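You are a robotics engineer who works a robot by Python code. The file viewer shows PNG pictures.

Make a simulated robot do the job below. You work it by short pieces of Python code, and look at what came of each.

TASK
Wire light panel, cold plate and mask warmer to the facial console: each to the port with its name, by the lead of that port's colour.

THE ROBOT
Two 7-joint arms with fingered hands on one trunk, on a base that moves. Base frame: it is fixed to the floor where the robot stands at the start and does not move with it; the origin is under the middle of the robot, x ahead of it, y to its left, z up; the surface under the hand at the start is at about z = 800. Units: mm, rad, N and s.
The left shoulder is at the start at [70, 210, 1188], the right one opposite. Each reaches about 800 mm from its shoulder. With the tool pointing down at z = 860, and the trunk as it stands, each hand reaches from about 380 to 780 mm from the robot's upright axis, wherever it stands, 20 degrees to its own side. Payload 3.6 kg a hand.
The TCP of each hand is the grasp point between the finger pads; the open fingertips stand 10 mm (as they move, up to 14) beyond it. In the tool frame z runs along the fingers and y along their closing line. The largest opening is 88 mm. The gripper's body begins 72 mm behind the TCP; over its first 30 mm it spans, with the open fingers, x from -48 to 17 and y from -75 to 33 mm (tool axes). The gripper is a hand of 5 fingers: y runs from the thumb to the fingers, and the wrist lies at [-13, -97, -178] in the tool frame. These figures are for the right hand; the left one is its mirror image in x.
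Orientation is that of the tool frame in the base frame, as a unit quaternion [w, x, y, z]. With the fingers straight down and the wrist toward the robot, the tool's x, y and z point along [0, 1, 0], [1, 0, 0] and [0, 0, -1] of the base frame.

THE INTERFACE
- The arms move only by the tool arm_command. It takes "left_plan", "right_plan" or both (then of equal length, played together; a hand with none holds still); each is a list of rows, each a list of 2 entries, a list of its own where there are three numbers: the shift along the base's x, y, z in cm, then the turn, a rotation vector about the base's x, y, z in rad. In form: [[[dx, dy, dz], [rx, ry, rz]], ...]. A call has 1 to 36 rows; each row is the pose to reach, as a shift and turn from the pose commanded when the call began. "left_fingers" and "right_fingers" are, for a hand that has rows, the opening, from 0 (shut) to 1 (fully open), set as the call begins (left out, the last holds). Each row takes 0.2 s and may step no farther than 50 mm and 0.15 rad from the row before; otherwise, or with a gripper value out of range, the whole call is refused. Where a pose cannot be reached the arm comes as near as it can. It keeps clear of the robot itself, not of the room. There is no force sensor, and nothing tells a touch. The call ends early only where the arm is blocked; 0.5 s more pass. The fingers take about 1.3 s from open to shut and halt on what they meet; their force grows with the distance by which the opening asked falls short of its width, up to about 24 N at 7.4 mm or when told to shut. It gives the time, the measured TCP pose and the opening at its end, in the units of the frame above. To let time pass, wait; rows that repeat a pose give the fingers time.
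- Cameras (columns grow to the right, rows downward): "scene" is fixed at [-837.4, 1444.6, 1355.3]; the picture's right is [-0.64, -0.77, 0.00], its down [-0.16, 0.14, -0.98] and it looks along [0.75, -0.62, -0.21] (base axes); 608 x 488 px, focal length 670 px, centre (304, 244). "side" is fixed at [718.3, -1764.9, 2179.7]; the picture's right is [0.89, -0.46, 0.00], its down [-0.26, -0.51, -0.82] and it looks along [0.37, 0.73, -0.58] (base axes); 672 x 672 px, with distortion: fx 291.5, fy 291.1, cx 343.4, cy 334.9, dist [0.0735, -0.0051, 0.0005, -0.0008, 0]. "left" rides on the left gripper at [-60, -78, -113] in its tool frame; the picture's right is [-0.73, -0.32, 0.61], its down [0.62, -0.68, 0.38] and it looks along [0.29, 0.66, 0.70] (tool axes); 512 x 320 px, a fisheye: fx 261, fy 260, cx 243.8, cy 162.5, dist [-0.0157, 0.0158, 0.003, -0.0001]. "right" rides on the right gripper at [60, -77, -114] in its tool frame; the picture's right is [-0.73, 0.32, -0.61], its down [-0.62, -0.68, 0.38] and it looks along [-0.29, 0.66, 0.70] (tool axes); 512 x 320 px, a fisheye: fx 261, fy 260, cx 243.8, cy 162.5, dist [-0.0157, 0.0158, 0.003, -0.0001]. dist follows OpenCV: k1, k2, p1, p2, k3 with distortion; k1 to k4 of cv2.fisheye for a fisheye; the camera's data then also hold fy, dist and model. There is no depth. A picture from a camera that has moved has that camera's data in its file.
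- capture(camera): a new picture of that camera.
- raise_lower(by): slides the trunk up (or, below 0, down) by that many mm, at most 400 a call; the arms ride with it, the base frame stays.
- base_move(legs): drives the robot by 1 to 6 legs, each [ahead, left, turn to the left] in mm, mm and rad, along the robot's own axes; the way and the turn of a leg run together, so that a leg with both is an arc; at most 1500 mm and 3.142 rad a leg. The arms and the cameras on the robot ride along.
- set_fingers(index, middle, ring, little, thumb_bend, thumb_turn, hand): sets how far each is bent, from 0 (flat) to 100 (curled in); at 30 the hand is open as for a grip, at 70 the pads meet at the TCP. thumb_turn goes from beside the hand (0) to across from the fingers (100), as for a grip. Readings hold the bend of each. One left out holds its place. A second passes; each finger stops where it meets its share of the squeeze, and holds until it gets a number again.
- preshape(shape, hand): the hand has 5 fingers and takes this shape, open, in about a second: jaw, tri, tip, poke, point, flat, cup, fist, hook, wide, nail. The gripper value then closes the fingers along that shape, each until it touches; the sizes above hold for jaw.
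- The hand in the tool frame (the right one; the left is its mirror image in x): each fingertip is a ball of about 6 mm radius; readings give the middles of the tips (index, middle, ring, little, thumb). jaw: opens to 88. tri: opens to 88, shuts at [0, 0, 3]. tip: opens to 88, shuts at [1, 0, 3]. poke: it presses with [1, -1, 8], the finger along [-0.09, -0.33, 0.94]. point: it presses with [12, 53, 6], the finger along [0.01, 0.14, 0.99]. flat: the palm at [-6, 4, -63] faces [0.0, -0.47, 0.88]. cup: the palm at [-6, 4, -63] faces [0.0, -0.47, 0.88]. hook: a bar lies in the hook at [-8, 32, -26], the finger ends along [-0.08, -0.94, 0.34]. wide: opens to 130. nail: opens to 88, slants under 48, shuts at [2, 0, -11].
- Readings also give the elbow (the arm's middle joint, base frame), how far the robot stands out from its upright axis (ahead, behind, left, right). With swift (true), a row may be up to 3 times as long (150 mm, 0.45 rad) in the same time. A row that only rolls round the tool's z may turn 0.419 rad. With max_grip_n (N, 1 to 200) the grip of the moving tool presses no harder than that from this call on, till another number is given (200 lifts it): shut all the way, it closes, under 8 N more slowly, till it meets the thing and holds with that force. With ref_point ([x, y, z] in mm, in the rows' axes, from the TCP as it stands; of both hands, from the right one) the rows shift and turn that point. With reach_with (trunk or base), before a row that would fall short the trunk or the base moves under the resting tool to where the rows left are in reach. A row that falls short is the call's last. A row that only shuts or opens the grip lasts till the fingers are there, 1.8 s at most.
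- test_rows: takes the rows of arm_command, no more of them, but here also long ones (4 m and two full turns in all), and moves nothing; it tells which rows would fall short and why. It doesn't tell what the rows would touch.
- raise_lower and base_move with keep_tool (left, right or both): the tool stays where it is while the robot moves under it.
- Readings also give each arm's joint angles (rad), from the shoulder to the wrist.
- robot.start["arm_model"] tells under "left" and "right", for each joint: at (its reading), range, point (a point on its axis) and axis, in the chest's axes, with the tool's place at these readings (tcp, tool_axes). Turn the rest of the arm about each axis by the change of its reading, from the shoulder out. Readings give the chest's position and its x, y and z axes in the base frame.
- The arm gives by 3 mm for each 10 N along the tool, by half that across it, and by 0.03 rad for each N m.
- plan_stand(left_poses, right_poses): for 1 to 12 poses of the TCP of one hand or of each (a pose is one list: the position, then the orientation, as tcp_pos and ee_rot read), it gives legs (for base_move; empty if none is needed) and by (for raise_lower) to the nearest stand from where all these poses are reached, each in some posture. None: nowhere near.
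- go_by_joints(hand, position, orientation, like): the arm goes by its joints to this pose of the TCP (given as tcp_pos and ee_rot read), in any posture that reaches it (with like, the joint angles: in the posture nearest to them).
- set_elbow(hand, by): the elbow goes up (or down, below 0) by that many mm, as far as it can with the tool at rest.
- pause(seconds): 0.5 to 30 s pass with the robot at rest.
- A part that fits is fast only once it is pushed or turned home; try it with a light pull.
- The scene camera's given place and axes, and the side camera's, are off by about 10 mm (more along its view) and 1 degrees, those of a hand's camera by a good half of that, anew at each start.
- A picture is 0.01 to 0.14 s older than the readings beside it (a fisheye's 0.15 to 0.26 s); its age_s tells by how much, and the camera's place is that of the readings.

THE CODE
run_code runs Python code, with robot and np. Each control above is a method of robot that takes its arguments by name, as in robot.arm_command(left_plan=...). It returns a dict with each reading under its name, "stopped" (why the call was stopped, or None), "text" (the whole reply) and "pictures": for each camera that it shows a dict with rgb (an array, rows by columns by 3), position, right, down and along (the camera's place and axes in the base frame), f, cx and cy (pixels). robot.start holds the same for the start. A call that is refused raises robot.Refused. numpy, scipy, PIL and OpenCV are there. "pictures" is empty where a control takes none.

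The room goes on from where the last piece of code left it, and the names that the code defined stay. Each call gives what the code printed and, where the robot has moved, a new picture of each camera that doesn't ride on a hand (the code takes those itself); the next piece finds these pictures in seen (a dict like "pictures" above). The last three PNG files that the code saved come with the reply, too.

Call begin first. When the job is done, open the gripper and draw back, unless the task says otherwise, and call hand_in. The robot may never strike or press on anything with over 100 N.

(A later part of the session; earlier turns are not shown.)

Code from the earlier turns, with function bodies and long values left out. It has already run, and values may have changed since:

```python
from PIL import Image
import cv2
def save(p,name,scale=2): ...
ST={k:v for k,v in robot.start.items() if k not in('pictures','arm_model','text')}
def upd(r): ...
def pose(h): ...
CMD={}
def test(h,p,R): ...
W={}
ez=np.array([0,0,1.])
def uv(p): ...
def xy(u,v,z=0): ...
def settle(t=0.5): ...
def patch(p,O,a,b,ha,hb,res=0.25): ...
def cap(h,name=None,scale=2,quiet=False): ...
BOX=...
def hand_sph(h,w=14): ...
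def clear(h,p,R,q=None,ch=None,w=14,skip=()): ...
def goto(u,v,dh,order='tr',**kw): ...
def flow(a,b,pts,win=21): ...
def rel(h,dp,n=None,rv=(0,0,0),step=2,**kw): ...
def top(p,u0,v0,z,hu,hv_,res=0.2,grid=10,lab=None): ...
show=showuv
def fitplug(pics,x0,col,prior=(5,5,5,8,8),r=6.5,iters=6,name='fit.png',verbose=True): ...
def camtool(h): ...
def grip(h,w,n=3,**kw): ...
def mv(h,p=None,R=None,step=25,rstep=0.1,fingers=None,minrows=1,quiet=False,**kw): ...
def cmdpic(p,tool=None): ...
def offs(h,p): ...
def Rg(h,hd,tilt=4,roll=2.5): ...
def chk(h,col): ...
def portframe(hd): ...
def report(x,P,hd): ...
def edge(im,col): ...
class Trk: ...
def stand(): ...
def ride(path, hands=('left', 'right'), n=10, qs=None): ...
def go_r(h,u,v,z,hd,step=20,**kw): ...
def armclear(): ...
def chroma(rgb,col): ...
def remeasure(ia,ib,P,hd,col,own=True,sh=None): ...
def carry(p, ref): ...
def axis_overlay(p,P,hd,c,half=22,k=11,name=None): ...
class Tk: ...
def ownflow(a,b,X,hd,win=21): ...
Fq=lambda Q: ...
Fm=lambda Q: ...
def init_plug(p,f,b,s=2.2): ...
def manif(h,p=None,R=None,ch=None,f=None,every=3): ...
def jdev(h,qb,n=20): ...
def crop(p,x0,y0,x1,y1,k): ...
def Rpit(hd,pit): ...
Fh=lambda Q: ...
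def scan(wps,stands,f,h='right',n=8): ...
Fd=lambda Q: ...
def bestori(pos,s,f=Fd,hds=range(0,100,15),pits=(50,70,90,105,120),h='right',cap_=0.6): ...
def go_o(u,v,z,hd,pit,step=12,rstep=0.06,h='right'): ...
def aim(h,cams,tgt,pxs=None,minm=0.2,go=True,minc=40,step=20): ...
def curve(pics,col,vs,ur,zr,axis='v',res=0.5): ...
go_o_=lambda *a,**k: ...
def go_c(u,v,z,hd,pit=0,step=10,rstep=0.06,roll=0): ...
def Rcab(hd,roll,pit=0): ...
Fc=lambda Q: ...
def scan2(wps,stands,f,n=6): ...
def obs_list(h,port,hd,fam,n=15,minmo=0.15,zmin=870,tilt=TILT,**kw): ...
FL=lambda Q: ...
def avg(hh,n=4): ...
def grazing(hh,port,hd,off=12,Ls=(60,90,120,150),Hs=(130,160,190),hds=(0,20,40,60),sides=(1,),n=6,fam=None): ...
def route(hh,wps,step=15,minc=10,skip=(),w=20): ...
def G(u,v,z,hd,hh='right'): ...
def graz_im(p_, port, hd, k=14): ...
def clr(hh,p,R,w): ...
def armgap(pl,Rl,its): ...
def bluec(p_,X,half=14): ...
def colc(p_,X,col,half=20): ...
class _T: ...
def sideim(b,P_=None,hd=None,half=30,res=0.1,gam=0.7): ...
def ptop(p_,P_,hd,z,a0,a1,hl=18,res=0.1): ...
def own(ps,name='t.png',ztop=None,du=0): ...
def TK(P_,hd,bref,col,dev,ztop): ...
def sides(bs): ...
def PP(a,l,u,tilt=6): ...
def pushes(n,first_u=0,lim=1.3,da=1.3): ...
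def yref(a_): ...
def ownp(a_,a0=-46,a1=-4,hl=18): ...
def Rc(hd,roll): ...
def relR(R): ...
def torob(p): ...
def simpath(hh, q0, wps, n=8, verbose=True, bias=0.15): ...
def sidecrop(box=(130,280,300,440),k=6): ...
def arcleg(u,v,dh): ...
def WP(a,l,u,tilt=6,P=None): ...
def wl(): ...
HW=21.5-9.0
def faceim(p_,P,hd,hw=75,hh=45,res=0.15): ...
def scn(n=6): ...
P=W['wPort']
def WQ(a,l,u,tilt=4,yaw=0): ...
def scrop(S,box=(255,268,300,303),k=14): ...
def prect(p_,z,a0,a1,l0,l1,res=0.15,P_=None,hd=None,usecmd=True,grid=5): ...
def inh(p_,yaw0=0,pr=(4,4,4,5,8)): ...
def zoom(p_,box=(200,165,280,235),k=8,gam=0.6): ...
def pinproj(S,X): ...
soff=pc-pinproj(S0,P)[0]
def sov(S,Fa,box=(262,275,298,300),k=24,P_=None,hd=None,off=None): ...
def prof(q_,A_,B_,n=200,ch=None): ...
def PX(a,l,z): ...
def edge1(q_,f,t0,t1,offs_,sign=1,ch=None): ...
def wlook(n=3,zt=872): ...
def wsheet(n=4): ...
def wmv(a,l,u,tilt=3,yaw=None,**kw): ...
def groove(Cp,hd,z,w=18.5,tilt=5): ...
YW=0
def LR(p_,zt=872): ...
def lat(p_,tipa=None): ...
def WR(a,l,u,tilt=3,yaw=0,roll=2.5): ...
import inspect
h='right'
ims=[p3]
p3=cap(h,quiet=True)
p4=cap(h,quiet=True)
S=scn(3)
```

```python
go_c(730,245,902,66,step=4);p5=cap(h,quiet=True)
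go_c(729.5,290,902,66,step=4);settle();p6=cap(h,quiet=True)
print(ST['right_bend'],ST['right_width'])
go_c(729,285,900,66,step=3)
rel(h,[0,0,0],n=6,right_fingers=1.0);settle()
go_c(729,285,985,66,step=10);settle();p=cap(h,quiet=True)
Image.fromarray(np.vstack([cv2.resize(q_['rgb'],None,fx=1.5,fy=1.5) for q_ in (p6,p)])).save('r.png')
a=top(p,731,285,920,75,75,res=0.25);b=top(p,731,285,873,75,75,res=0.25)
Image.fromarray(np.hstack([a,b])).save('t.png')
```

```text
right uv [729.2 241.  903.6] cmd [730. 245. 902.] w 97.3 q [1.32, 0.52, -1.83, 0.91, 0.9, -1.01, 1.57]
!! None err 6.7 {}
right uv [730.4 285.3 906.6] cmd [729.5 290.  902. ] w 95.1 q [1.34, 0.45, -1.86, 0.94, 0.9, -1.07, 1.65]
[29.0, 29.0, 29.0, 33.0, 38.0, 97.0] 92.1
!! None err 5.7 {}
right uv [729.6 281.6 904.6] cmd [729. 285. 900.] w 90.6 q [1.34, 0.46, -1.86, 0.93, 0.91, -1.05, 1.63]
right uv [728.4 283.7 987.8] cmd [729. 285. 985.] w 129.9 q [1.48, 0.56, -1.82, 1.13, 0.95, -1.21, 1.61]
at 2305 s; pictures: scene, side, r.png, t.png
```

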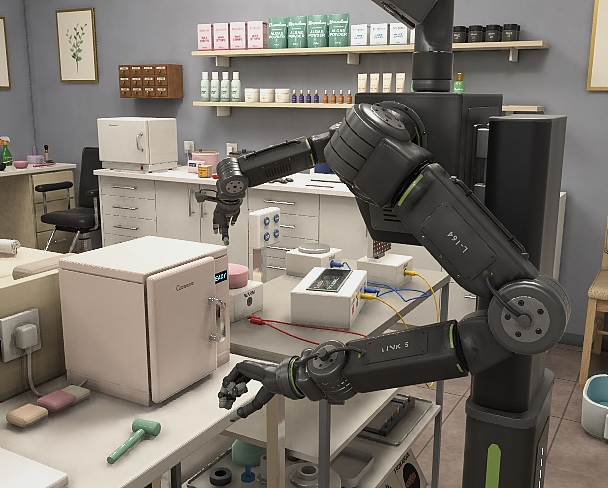

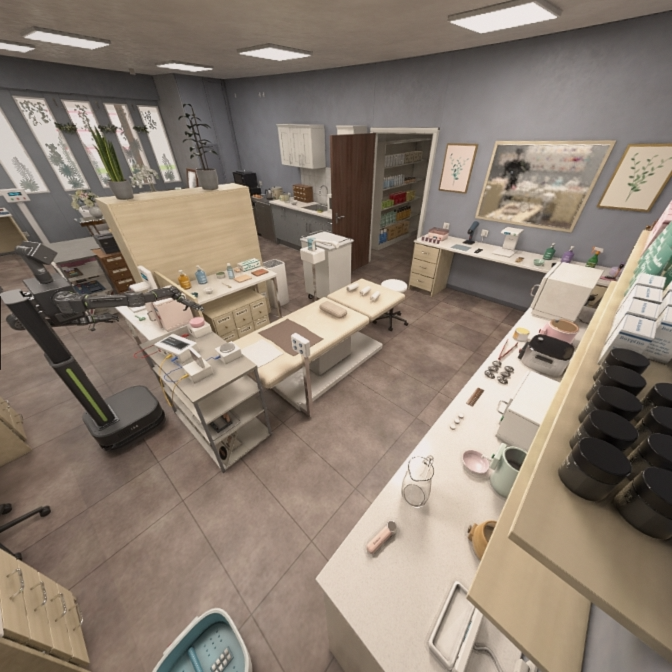

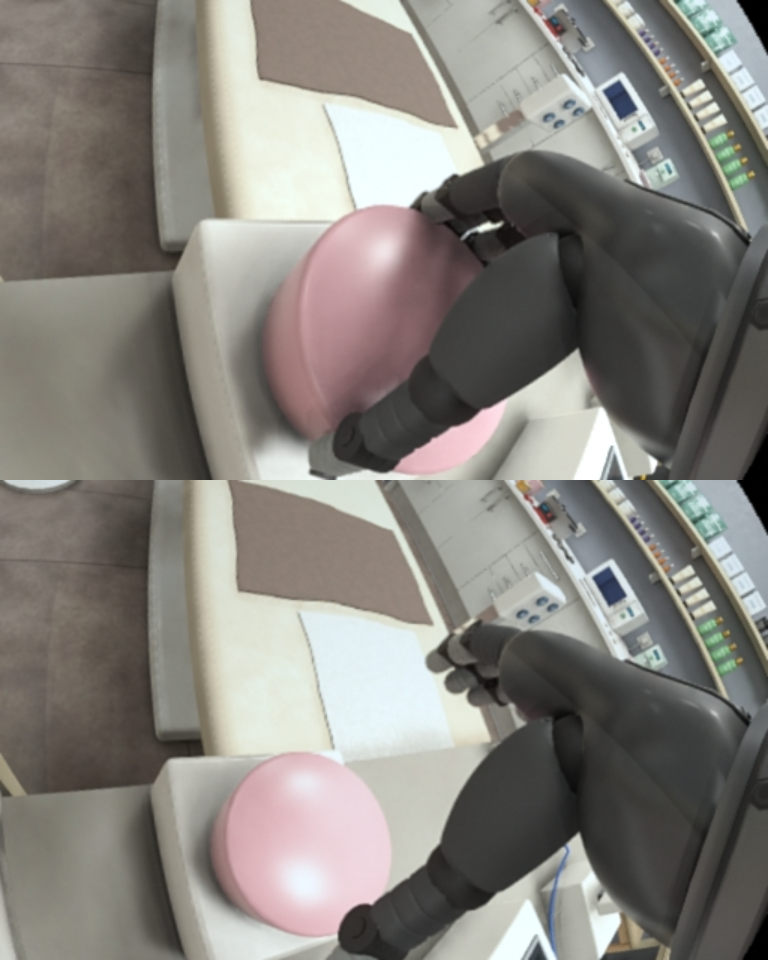

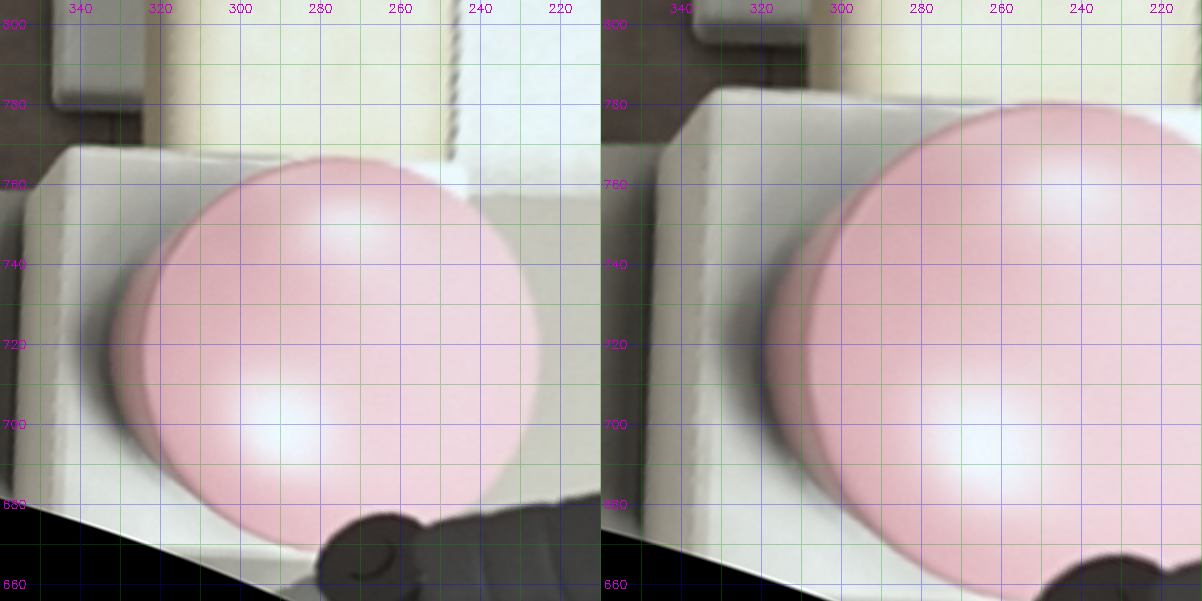

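```python
BOX['warm']=[717.5,274,65,65,872,-2.5];BOX['pot']=[717.5,274,50,50,920,0]
upd(robot.preshape(shape='tri',hand='right'));grip(h,25,n=4)
s0=stand();q0=np.array(ST['right_joint angles'])
for S1 in ([62,720,4,1290],[62,760,4,1290],[55,760,10,1290],[62,800,4,1290]):
    print(S1)
    wps=[(729,285,985,66,0,0,*s0),(640,290,985,55,0,0,*s0),(640,290,985,55,0,0,*S1),(622,298,860,19,2.5,4,*S1),(622,298,812,19,2.5,4,*S1),(635,277,843,19,2.5,4,*S1)]
    simpath(h,q0,wps,n=4)
ride([[62,760,4,1290]],hands=('left',))
```

```text
grip 24.5 [59.0, 59.0, 95.0, 96.0, 60.0, 100.0] [6.8, 19.4, 3.2] [-7.0, 18.2, 3.0] [-0.2, -19.6, 2.9]
[62, 720, 4, 1290]
[640, 290, 985, 55, 0, 0, np.float64(57.315980418147404), np.float64(562.9661787254245), np.float64(0.21510043545820068), np.float64(1283.5)] m 0.16 jump 0.27 [1.8, 0.6, -2.3, 1.6, 1.1, -1.3, 2.1] (55.0, 'pot', 0)
[640, 290, 985, 55, 0, 0, 62, 720, 4, 1290] m 0.20 jump 0.24 [1.8, 1.0, -2.3, 1.5, 1.0, -1.1, 1.8] (57.0, 'pot', 0)
[622, 298, 860, 19, 2.5, 4, 62, 720, 4, 1290] m 0.23 jump 0.26 [1.4, 0.7, -2.3, 1.1, 1.2, -1.2, 2.5] (17.0, 'warm', 0)
[622, 298, 812, 19, 2.5, 4, 62, 720, 4, 1290] m 0.25 jump 0.09 [1.2, 0.6, -2.2, 0.9, 1.1, -1.1, 2.4] (15.0, 'warm', 4)
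[635, 277, 843, 19, 2.5, 4, 62, 720, 4, 1290] m 0.29 jump 0.03 [1.3, 0.7, -2.2, 0.9, 1.2, -1.1, 2.3] (1.0, 'warm', 4)
[62, 760, 4, 1290]
[640, 290, 985, 55, 0, 0, np.float64(57.315980418147404), np.float64(562.9661787254245), np.float64(0.21510043545820068), np.float64(1283.5)] m 0.16 jump 0.27 [1.8, 0.6, -2.3, 1.6, 1.1, -1.3, 2.1] (55.0, 'pot', 0)
[640, 290, 985, 55, 0, 0, 62, 760, 4, 1290] m 0.19 jump 0.27 [1.7, 1.1, -2.2, 1.4, 1.0, -1.0, 1.7] (57.0, 'pot', 0)
[622, 298, 860, 19, 2.5, 4, 62, 760, 4, 1290] m 0.27 jump 0.26 [1.4, 0.8, -2.2, 1.1, 1.1, -1.1, 2.4] (17.0, 'warm', 0)
[622, 298, 812, 19, 2.5, 4, 62, 760, 4, 1290] m 0.30 jump 0.09 [1.2, 0.7, -2.1, 0.8, 1.1, -1.1, 2.3] (15.0, 'warm', 4)
[635, 277, 843, 19, 2.5, 4, 62, 760, 4, 1290] m 0.34 jump 0.03 [1.2, 0.7, -2.1, 0.8, 1.1, -1.1, 2.2] (1.0, 'warm', 4)
[55, 760, 10, 1290]
[640, 290, 985, 55, 0, 0, np.float64(57.315980418147404), np.float64(562.9661787254245), np.float64(0.21510043545820068), np.float64(1283.5)] m 0.16 jump 0.27 [1.8, 0.6, -2.3, 1.6, 1.1, -1.3, 2.1] (55.0, 'pot', 0)
[640, 290, 985, 55, 0, 0, 55, 760, 10, 1290] m 0.21 jump 0.35 [1.7, 1.3, -2.1, 1.5, 0.9, -1.1, 1.7] (57.0, 'pot', 0)
[622, 298, 860, 19, 2.5, 4, 55, 760, 10, 1290] m 0.28 jump 0.28 [1.4, 0.9, -2.3, 1.1, 1.1, -1.1, 2.4] (17.0, 'warm', 0)
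[622, 298, 812, 19, 2.5, 4, 55, 760, 10, 1290] m 0.32 jump 0.09 [1.2, 0.8, -2.1, 0.9, 1.1, -1.0, 2.4] (15.0, 'warm', 4)
[635, 277, 843, 19, 2.5, 4, 55, 760, 10, 1290] m 0.36 jump 0.03 [1.2, 0.9, -2.1, 0.9, 1.1, -1.1, 2.3] (1.0, 'warm', 4)
[62, 800, 4, 1290]
[640, 290, 985, 55, 0, 0, np.float64(57.315980418147404), np.float64(562.9661787254245), np.float64(0.21510043545820068), np.float64(1283.5)] m 0.16 jump 0.27 [1.8, 0.6, -2.3, 1.6, 1.1, -1.3, 2.1] (55.0, 'pot', 0)
[640, 290, 985, 55, 0, 0, 62, 800, 4, 1290] m 0.23 jump 0.28 [1.7, 1.1, -2.2, 1.3, 1.0, -1.0, 1.6] (57.0, 'pot', 0)
[622, 298, 860, 19, 2.5, 4, 62, 800, 4, 1290] m 0.34 jump 0.26 [1.3, 0.8, -2.2, 0.9, 1.1, -1.1, 2.2] (17.0, 'warm', 0)
[622, 298, 812, 19, 2.5, 4, 62, 800, 4, 1290] m 0.36 jump 0.11 [1.1, 0.7, -2.0, 0.7, 1.1, -1.0, 2.2] (15.0, 'warm', 4)
[635, 277, 843, 19, 2.5, 4, 62, 800, 4, 1290] m 0.40 jump 0.03 [1.2, 0.7, -2.0, 0.7, 1.2, -1.0, 2.1] (1.0, 'warm', 4)
  to [62.0, 760.0, 4.0, 1290.0] left (103.0, 'ltable', 0, np.float64(0.0)) tcp [ 318. 1036.  868.]
at 2308 s; pictures: scene, side
```

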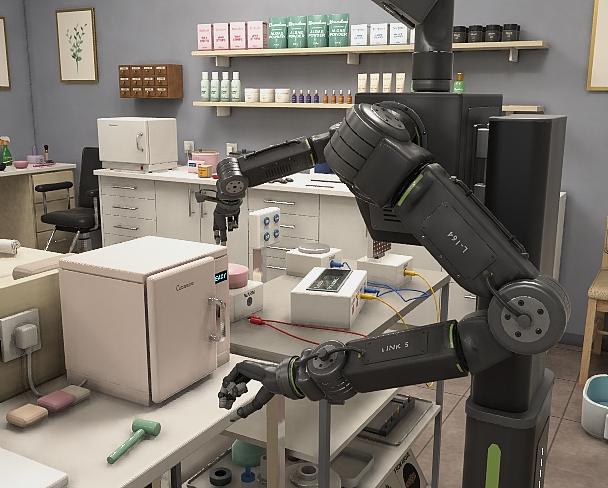

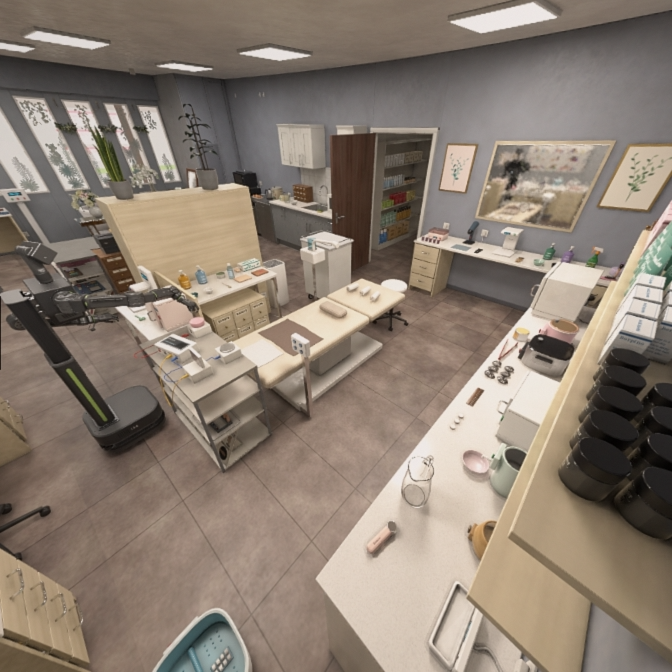

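```python
go_c(660,290,990,62,step=15)
goto(62,762,4,keep_tool='right')
go_c(570,325,930,50,step=12)
settle();p=avg(h,3);p['cmd']=CMD[h];save(p,'r.png',2)
print(stand())
```

```text
right uv [658.7 292.2 991.6] cmd [660. 290. 990.] w 24.6 q [1.67, 0.67, -2.08, 1.53, 1.0, -1.28, 1.93]
base None [-222.7, 732.1, 0.442]
 at uv [ 61.1 762.8] dh 3.8247345447823875
right uv [569.9 324.4 929.9] cmd [570. 325. 930.] w 24.6 q [1.54, 1.22, -2.12, 1.72, 0.76, -1.18, 2.0]
[  61.1  762.8    3.7 1282.8]
at 2318 s; pictures: scene, side, r.png
```

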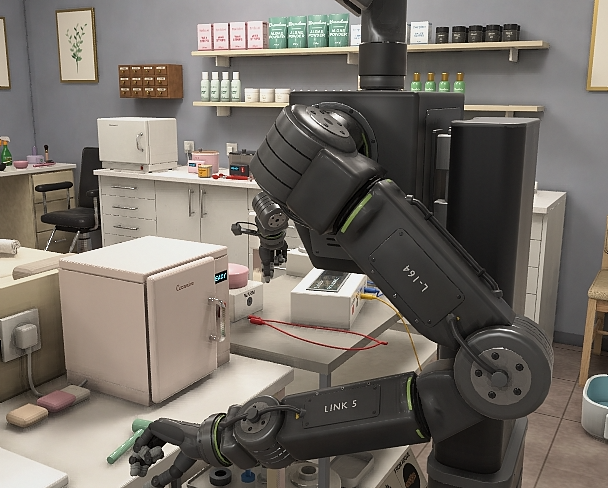

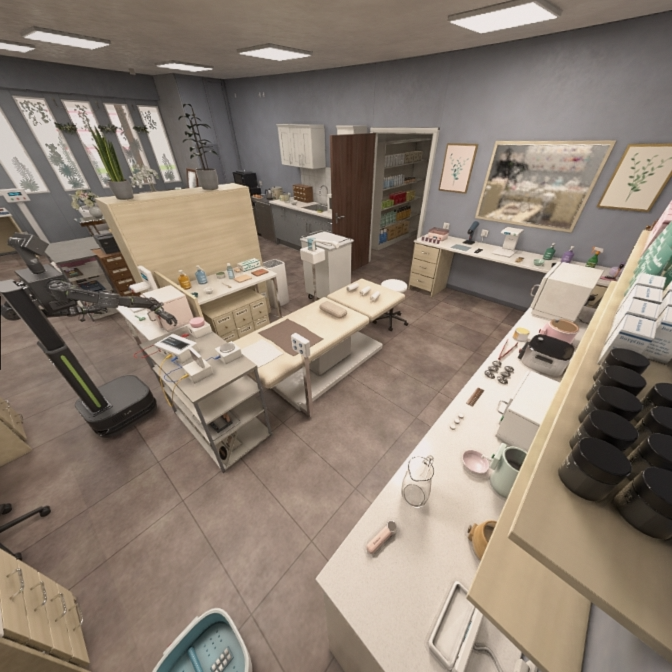

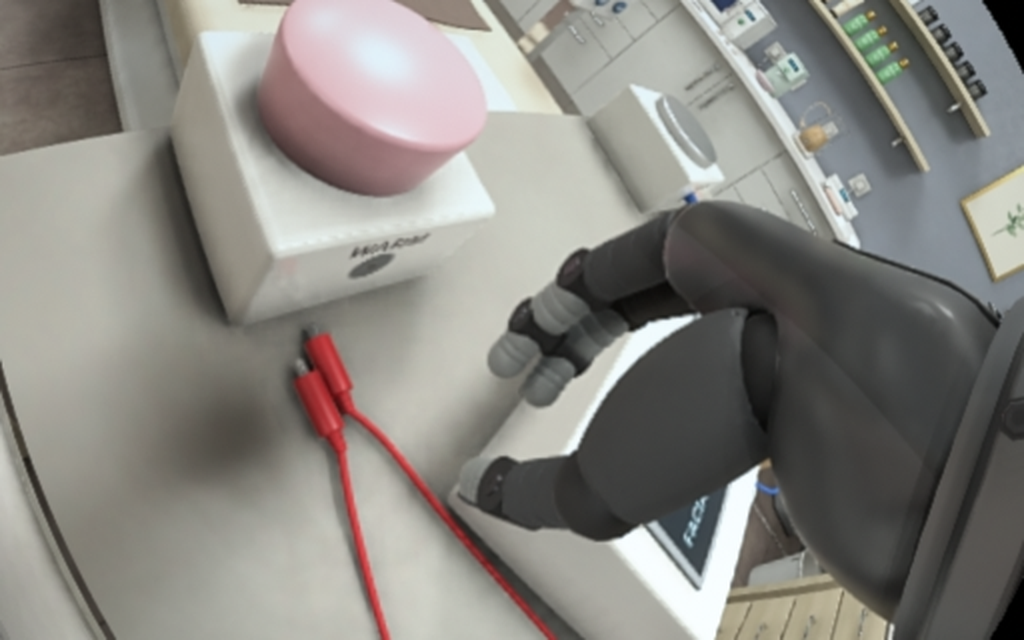

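```python
a=top(p,690,275,873,60,80,res=0.25);b=top(p,650,285,806.5,60,80,res=0.25)
Image.fromarray(np.hstack([a,b])).save('t.png')
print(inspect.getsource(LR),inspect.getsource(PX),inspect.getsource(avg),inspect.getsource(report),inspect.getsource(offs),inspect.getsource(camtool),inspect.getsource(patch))
print(soff,YW)
```

```text
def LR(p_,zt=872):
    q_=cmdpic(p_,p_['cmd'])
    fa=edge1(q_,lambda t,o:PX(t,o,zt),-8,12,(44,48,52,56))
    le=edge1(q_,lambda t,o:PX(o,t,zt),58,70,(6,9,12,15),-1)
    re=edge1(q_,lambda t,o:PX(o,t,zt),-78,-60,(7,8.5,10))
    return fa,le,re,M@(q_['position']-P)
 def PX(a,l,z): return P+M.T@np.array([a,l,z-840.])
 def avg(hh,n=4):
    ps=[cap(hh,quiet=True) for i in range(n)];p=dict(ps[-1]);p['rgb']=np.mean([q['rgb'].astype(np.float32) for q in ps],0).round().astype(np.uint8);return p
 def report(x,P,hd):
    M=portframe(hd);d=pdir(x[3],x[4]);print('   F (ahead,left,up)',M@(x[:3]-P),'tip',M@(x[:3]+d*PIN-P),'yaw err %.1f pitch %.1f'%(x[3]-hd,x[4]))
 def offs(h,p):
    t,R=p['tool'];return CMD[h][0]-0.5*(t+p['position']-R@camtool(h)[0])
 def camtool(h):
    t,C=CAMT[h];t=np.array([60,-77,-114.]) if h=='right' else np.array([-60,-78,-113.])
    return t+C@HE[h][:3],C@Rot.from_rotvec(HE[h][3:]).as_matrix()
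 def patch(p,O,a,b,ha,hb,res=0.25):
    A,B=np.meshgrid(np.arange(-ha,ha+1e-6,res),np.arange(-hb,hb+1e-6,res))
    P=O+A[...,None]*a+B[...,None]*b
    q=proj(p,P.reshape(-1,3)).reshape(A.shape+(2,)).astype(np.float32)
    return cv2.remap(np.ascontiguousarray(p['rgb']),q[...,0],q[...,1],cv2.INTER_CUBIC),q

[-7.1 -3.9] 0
at 2318 s; pictures: t.png
```

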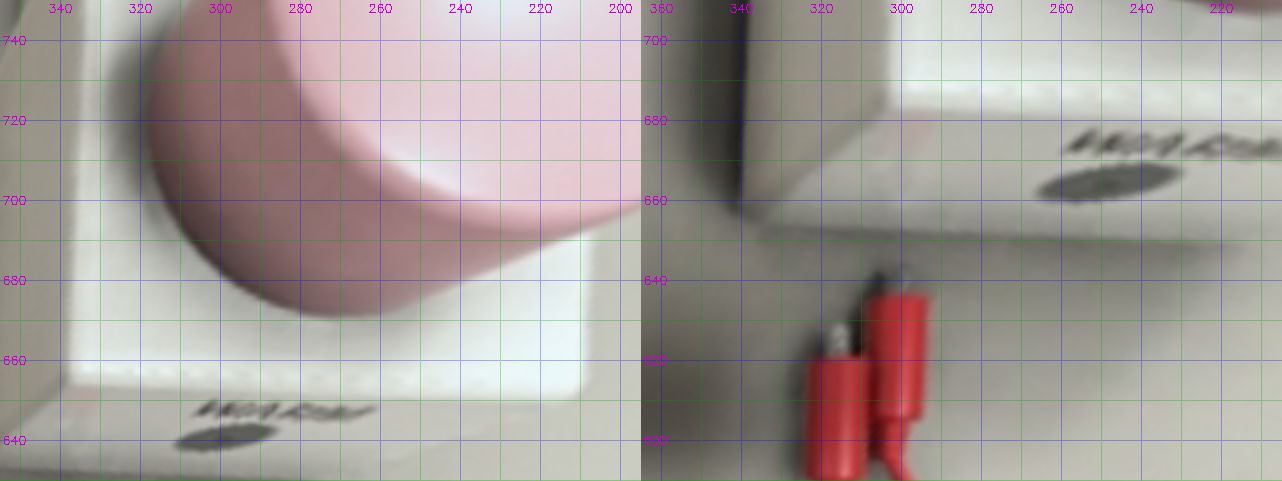

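```python
P_old,HW_old=P.copy(),HW
P=xy(652,274,840);HW=19.6;M=portframe(HW);W['wPort']=P.copy()
BOX['warm']=[717,272,65,65,874,-1.9];BOX['pot']=[717,272,50,50,920,0]
grip(h,13,n=3)
route(h,[(xy(590,300,905),Rg(h,30,tilt=3)),WQ(-45,5,25,3),WQ(-40,0,3.3,3)],step=8,minc=8)
mv(h,*WQ(-33,0,3.3,3),step=2)
settle();pd=avg(h,3);pd['cmd']=CMD[h];pd['st']=dict(ST);print(LR(pd),M@(pose(h)[0]-P))
save(pd,'r.png',2)
Image.fromarray(prect(pd,872,-15,25,-80,80,res=0.14)).save('t.png')
S=scn(6);Image.fromarray(scrop(S,(230,275,275,325),16)).save('s.png')
```

```text
grip 10.8 [64.0, 64.0, 95.0, 96.0, 65.0, 100.0] [6.7, 12.0, 4.3] [-7.0, 12.1, 2.3] [0.2, -11.8, 3.5]
route (18.0, 'console', 23, array([611., 277., 849.])) other 603 every row is in reach
right uv [609.7 275.4 842.2] cmd [612.  275.3 843.3] w 12.3 q [1.26, 0.84, -2.06, 1.01, 1.03, -1.13, 2.26]
right uv [617.8 276.9 841.4] cmd [619.  275.1 843.3] w 12.3 q [1.25, 0.82, -2.05, 0.96, 1.05, -1.13, 2.23]
(np.float64(1.6482412060301517), np.float64(63.969849246231156), np.float64(-70.85427135678393), array([ 21.7,  83.7, 109.5])) [-34.1   1.8   1.3]
at 2326 s; pictures: scene, side, r.png, t.png, s.png
```

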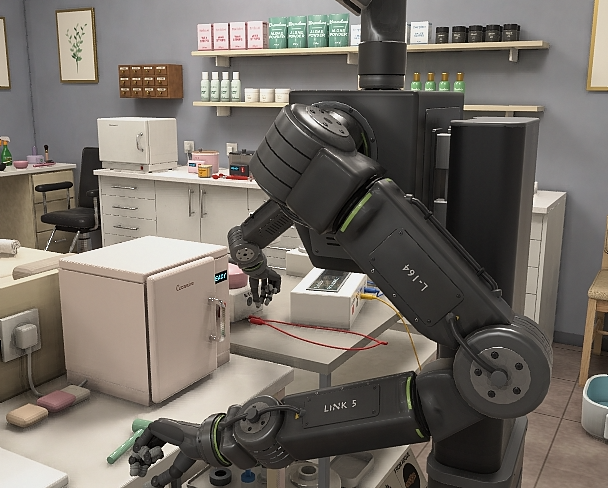

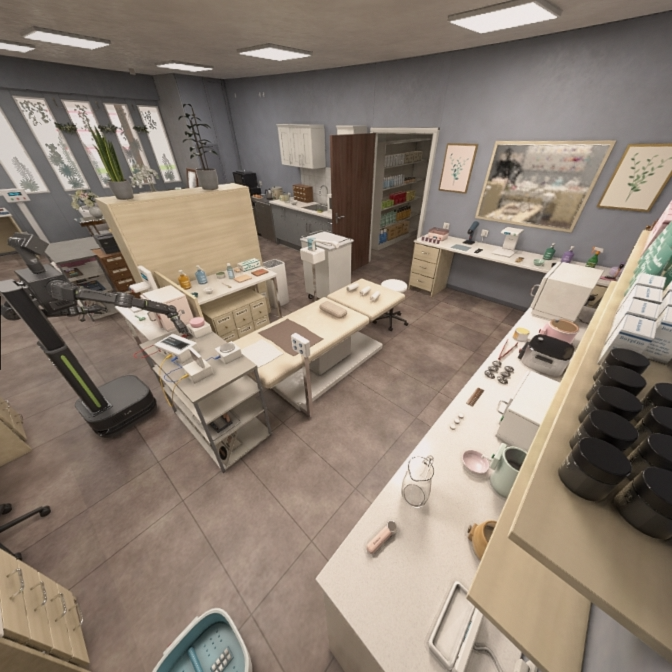

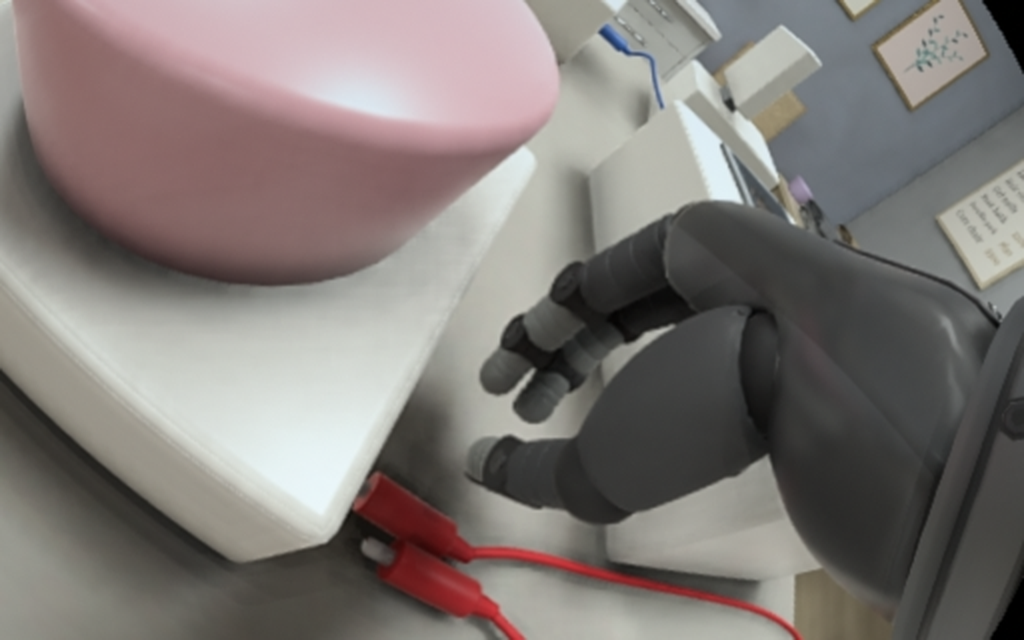

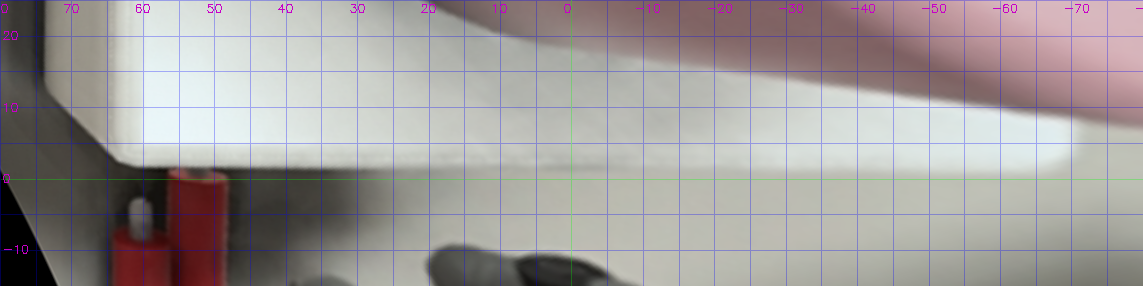

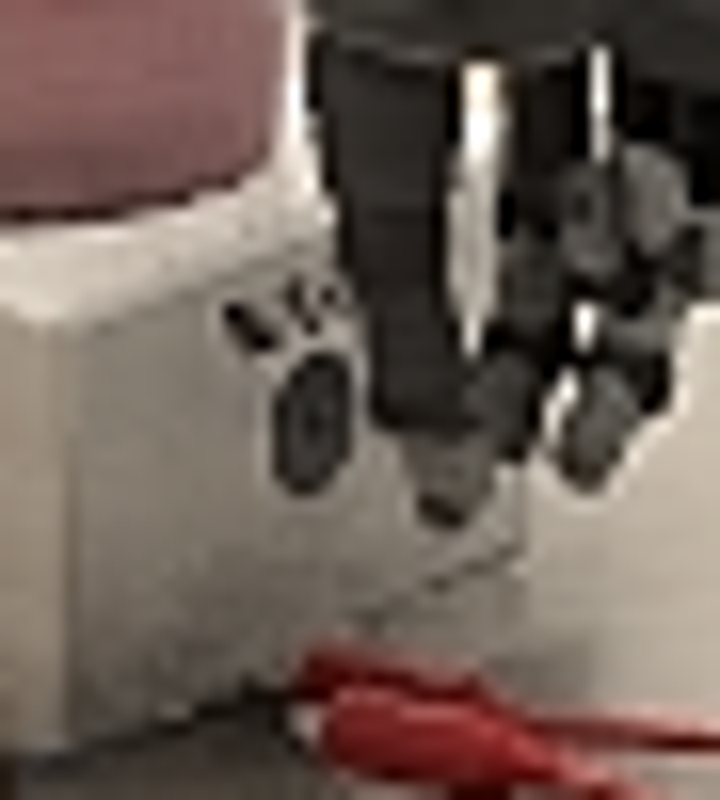

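```python
grip(h,25,n=3)
route(h,[(xy(612,298,838),Rg(h,18,tilt=4))],step=5,minc=8)
settle();p=avg(h,3);p['cmd']=CMD[h];q_=cmdpic(p)
xA=fitplug([q_],list(xy(636,300.5,806.5))+[19,0],'red',prior=(8,8,.01,10,.01),name='a.png')
xB=fitplug([q_],list(xy(622,314.5,806.5))+[20,0],'red',prior=(8,8,.01,10,.01),name='b.png')
Image.fromarray(top(q_,615,305,806.5,45,45,res=0.1)).save('t.png');show(h)
```

```text
grip 23.5 [58.0, 59.0, 95.0, 96.0, 59.0, 100.0] [7.3, 18.1, 3.9] [-7.4, 18.0, 2.5] [-0.3, -18.8, 3.9]
route (17.0, 'warm', 4, array([618., 278., 843.])) other 613 every row is in reach
right uv [609.9 300.1 837.7] cmd [612. 298. 838.] w 23.5 q [1.25, 0.82, -2.04, 1.06, 1.0, -1.18, 2.36]
plug F uv [635.4 300.2 806.5] yaw 18.6 pitch 0.0 r 6.49 n [30] rms 0.20
plug F uv [620.5 315.9 806.5] yaw 20.6 pitch 0.0 r 6.28 n [21] rms 0.10
right uv [609.9 300.  837.8] cmd [612. 298. 838.] w 23.5 q [1.25, 0.82, -2.04, 1.06, 1.01, -1.18, 2.36]
at 2329 s; pictures: scene, side, a.png, b.png, t.png
```

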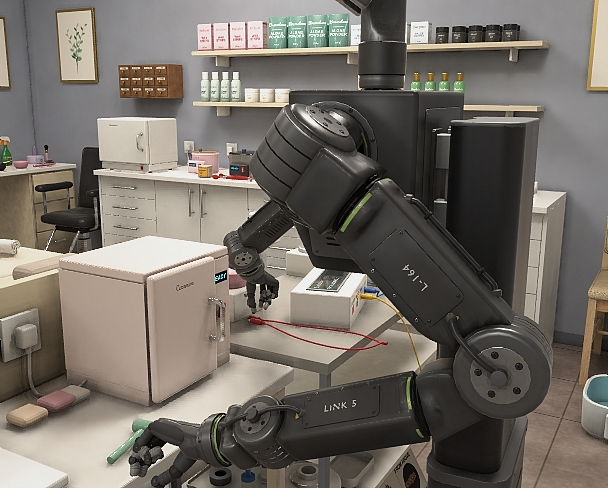

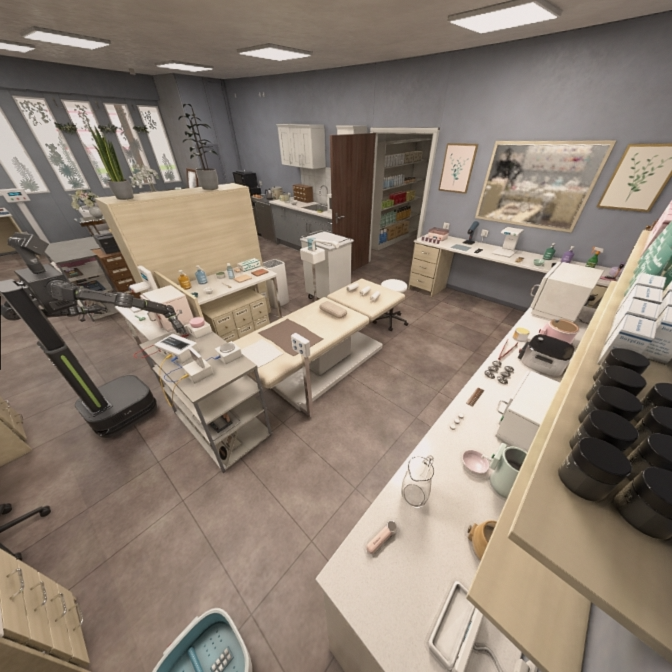

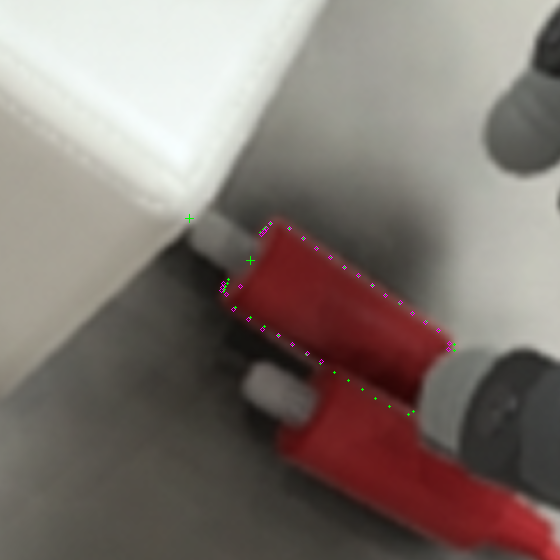

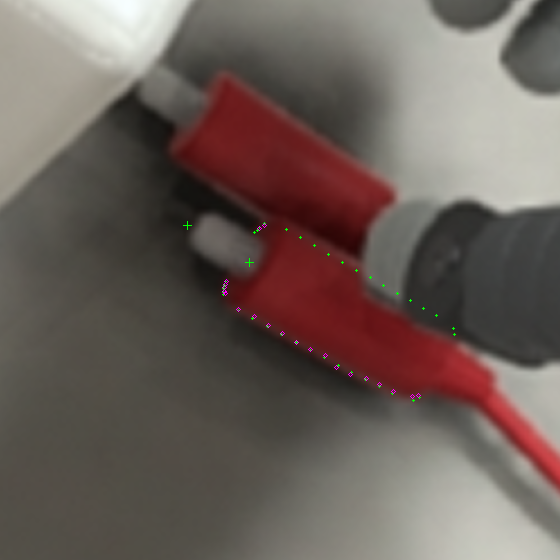

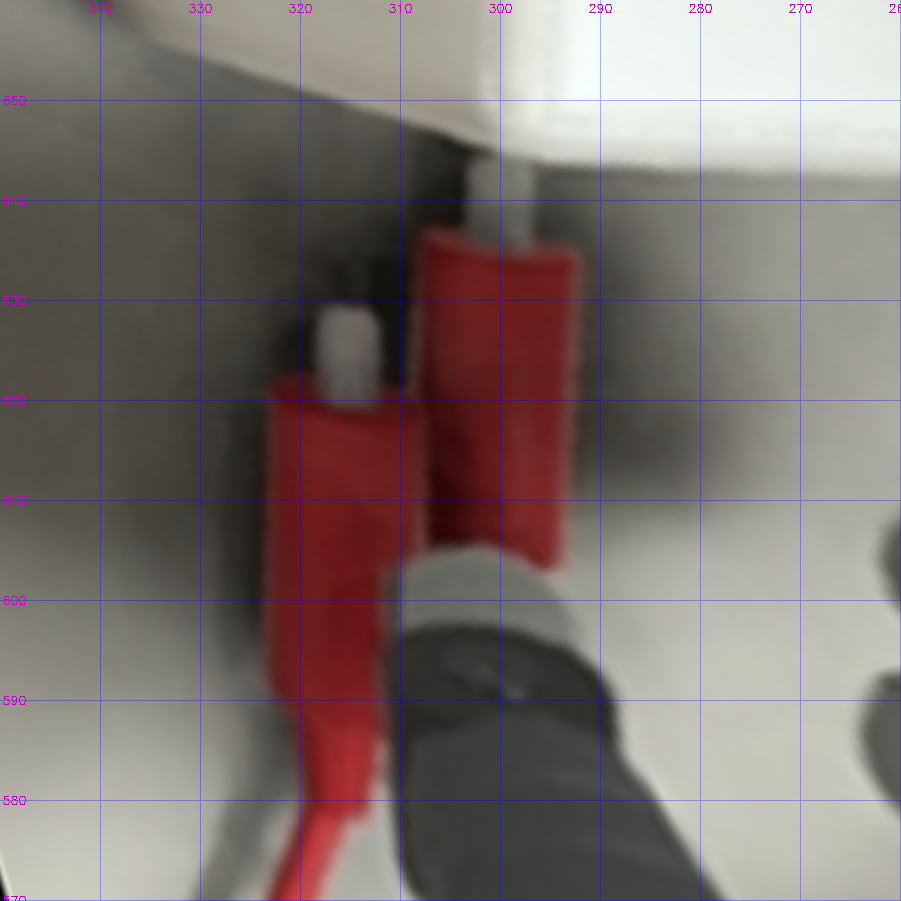

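```python
Rt=Rg(h,11.5,tilt=8);th=np.array([-0.3,-18.8,3.5])
def TH(u,v,z,R=Rt):return xy(u,v,z)-R@th,R
for z_ in (830,808):print(uv(TH(637.5,314.5,z_)[0]),clear(h,*TH(637.5,314.5,z_),w=24,skip=('table',)),test(h,*TH(637.5,314.5,z_))[:100])
Sp=hand_sph(h,24);pp,RR=TH(637.5,314.5,808);X=pp+Sp[:,:3]@RR.T
print(np.c_[np.array([uv(x_) for x_ in X]),Sp[:,3]][:20].round(1))
```

```text
[634.1 296.2 834.3] [(4.0, 'warm', 16), (18.0, 'pot', 16), (41.0, 'console', 27)] every row is in reach
right fingertips at the last pose, as now bent (base frame): [[491.0, 491.0, 8
[634.1 296.2 812.3] [(4.0, 'warm', 16), (18.0, 'pot', 16), (39.0, 'console', 28)] every row is in reach
right fingertips at the last pose, as now bent (base frame): [[491.0, 491.0, 8
[[638.2 277.1 811.1   7. ]
 [636.4 272.2 822.3   7. ]
 [634.7 267.2 833.6   7. ]
 [632.9 262.3 844.8   7. ]
 [632.9 262.3 844.8  10. ]
 [632.  267.5 859.5  10. ]
 [631.2 272.7 874.2  10. ]
 [630.3 277.9 888.9  10. ]
 [624.5 279.4 809.2   7. ]
 [622.1 274.6 820.3   7. ]
 [619.7 269.8 831.4   7. ]
 [617.3 264.9 842.6   7. ]
 [637.6 313.7 808.6   7. ]
 [636.9 318.4 819.3   7. ]
 [636.1 323.  830.    7. ]
 [635.4 327.7 840.7   7. ]
 [634.7 328.  845.6  15. ]
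 [632.5 329.7 858.7  15. ]
 [630.2 331.3 871.8  15. ]
 [628.  333.  884.8  15. ]]
at 2329 s; pictures: scene, side
```

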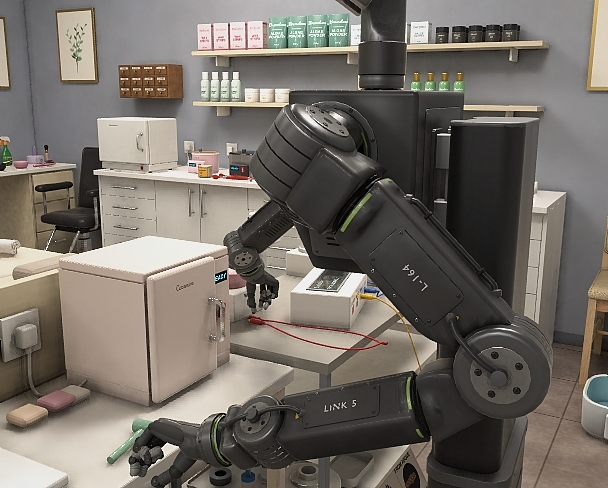

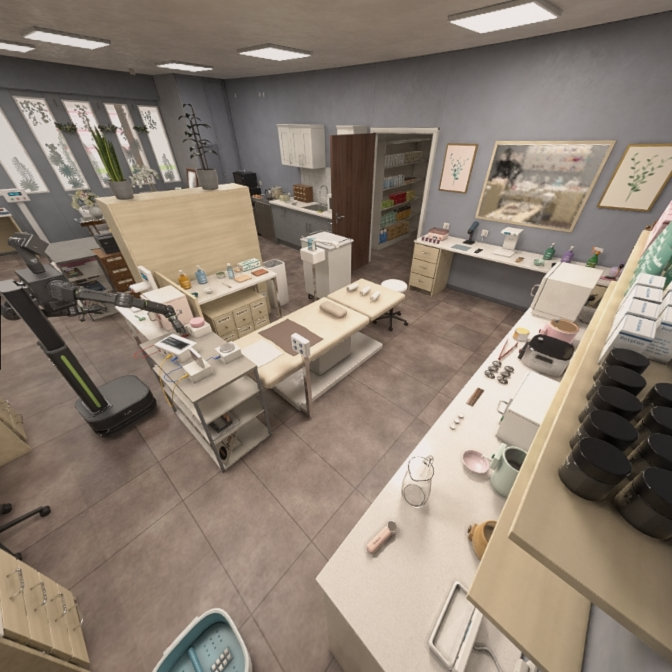

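```python
mv(h,*TH(630,314.5,832),step=4)
mv(h,*TH(637.5,314.5,822),step=2);settle();p1=cap(h,quiet=True)
Image.fromarray(np.hstack([zoom(p1,(170,150,310,290),5,0.8),cv2.resize(top(cmdpic(p1),625,305,806.5,35,35,res=0.1),(700,700))])).save('t.png')
```

```text
right uv [625.1 296.  836.2] cmd [626.6 296.2 836.3] w 23.5 q [1.24, 0.75, -2.05, 0.93, 1.06, -1.17, 2.42]
right uv [633.5 296.4 828.4] cmd [634.1 296.2 826.3] w 23.5 q [1.2, 0.7, -2.04, 0.83, 1.09, -1.14, 2.38]
at 2332 s; pictures: scene, side, t.png
```

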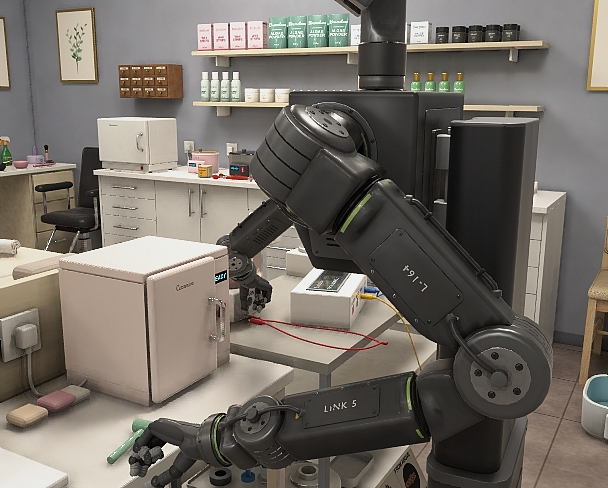

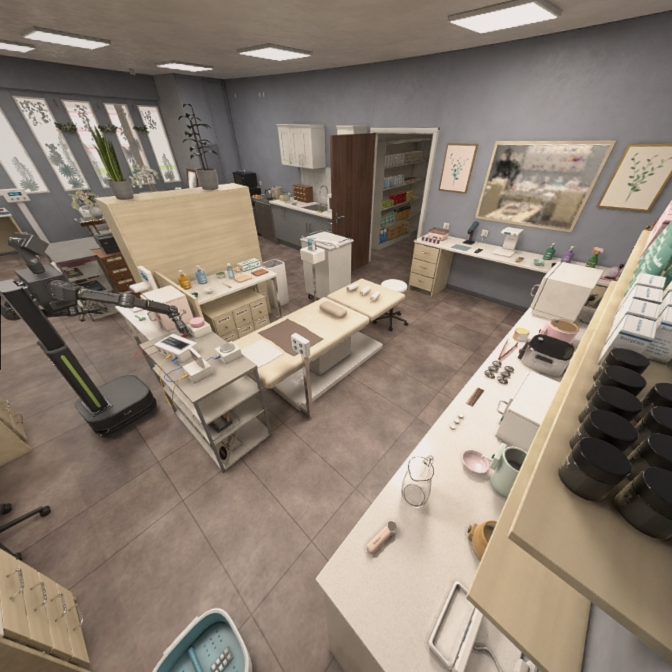

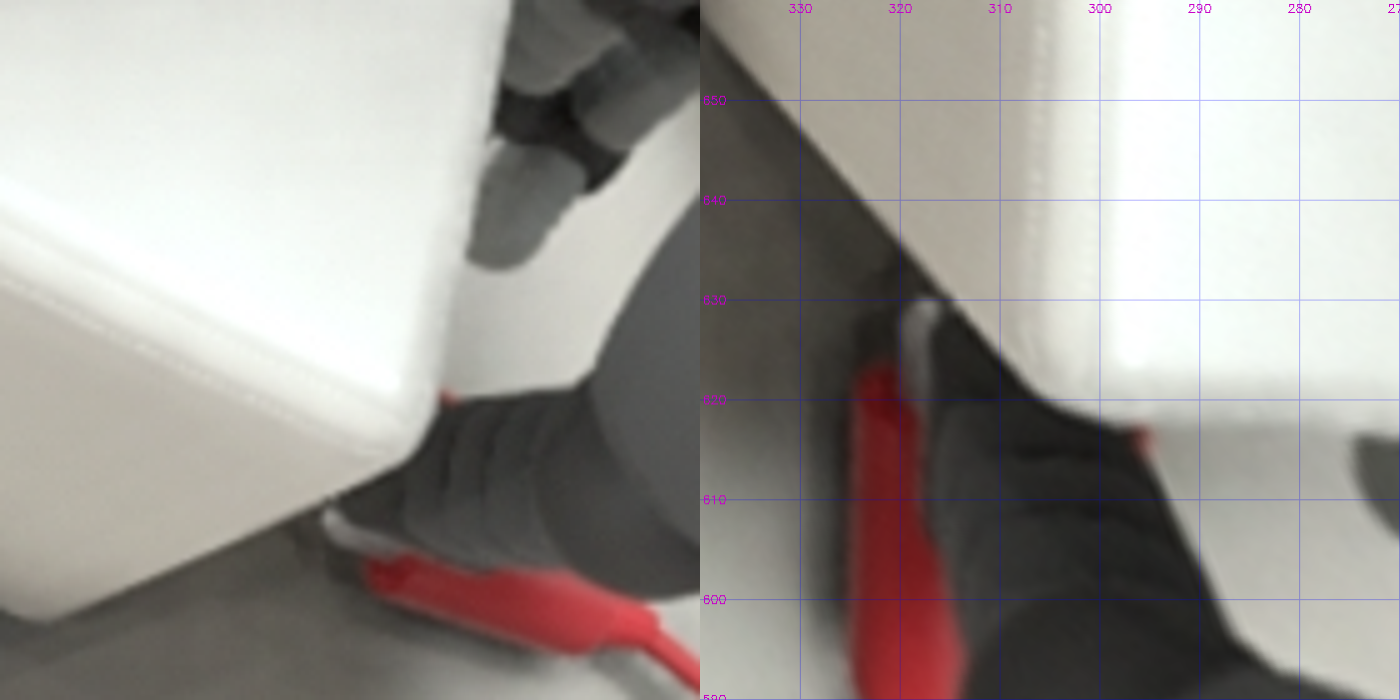

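```python
mv(h,*TH(638.5,315.5,807),step=2);settle();p1=cap(h,quiet=True);print(ST['right_bend'])
mv(h,*TH(627,316,807),step=2);p2=cap(h,quiet=True)
mv(h,*TH(615,316.5,807),step=2);settle();p3=cap(h,quiet=True)
Image.fromarray(np.hstack([zoom(q_,(170,150,330,320),3,0.8) for q_ in (p1,p2,p3)])).save('t.png');save(p3,'r.png',2)
```

```text
right uv [633.5 296.2 811.7] cmd [635.1 297.2 811.3] w 23.5 q [1.15, 0.66, -2.02, 0.74, 1.1, -1.11, 2.36]
[58.0, 59.0, 95.0, 96.0, 59.0, 100.0]
right uv [624.3 298.1 811.4] cmd [623.6 297.7 811.3] w 23.5 q [1.16, 0.7, -2.03, 0.84, 1.06, -1.13, 2.42]
right uv [611.5 298.6 810.8] cmd [611.6 298.2 811.3] w 23.5 q [1.18, 0.75, -2.04, 0.93, 1.03, -1.14, 2.47]
at 2339 s; pictures: scene, side, t.png, r.png
```

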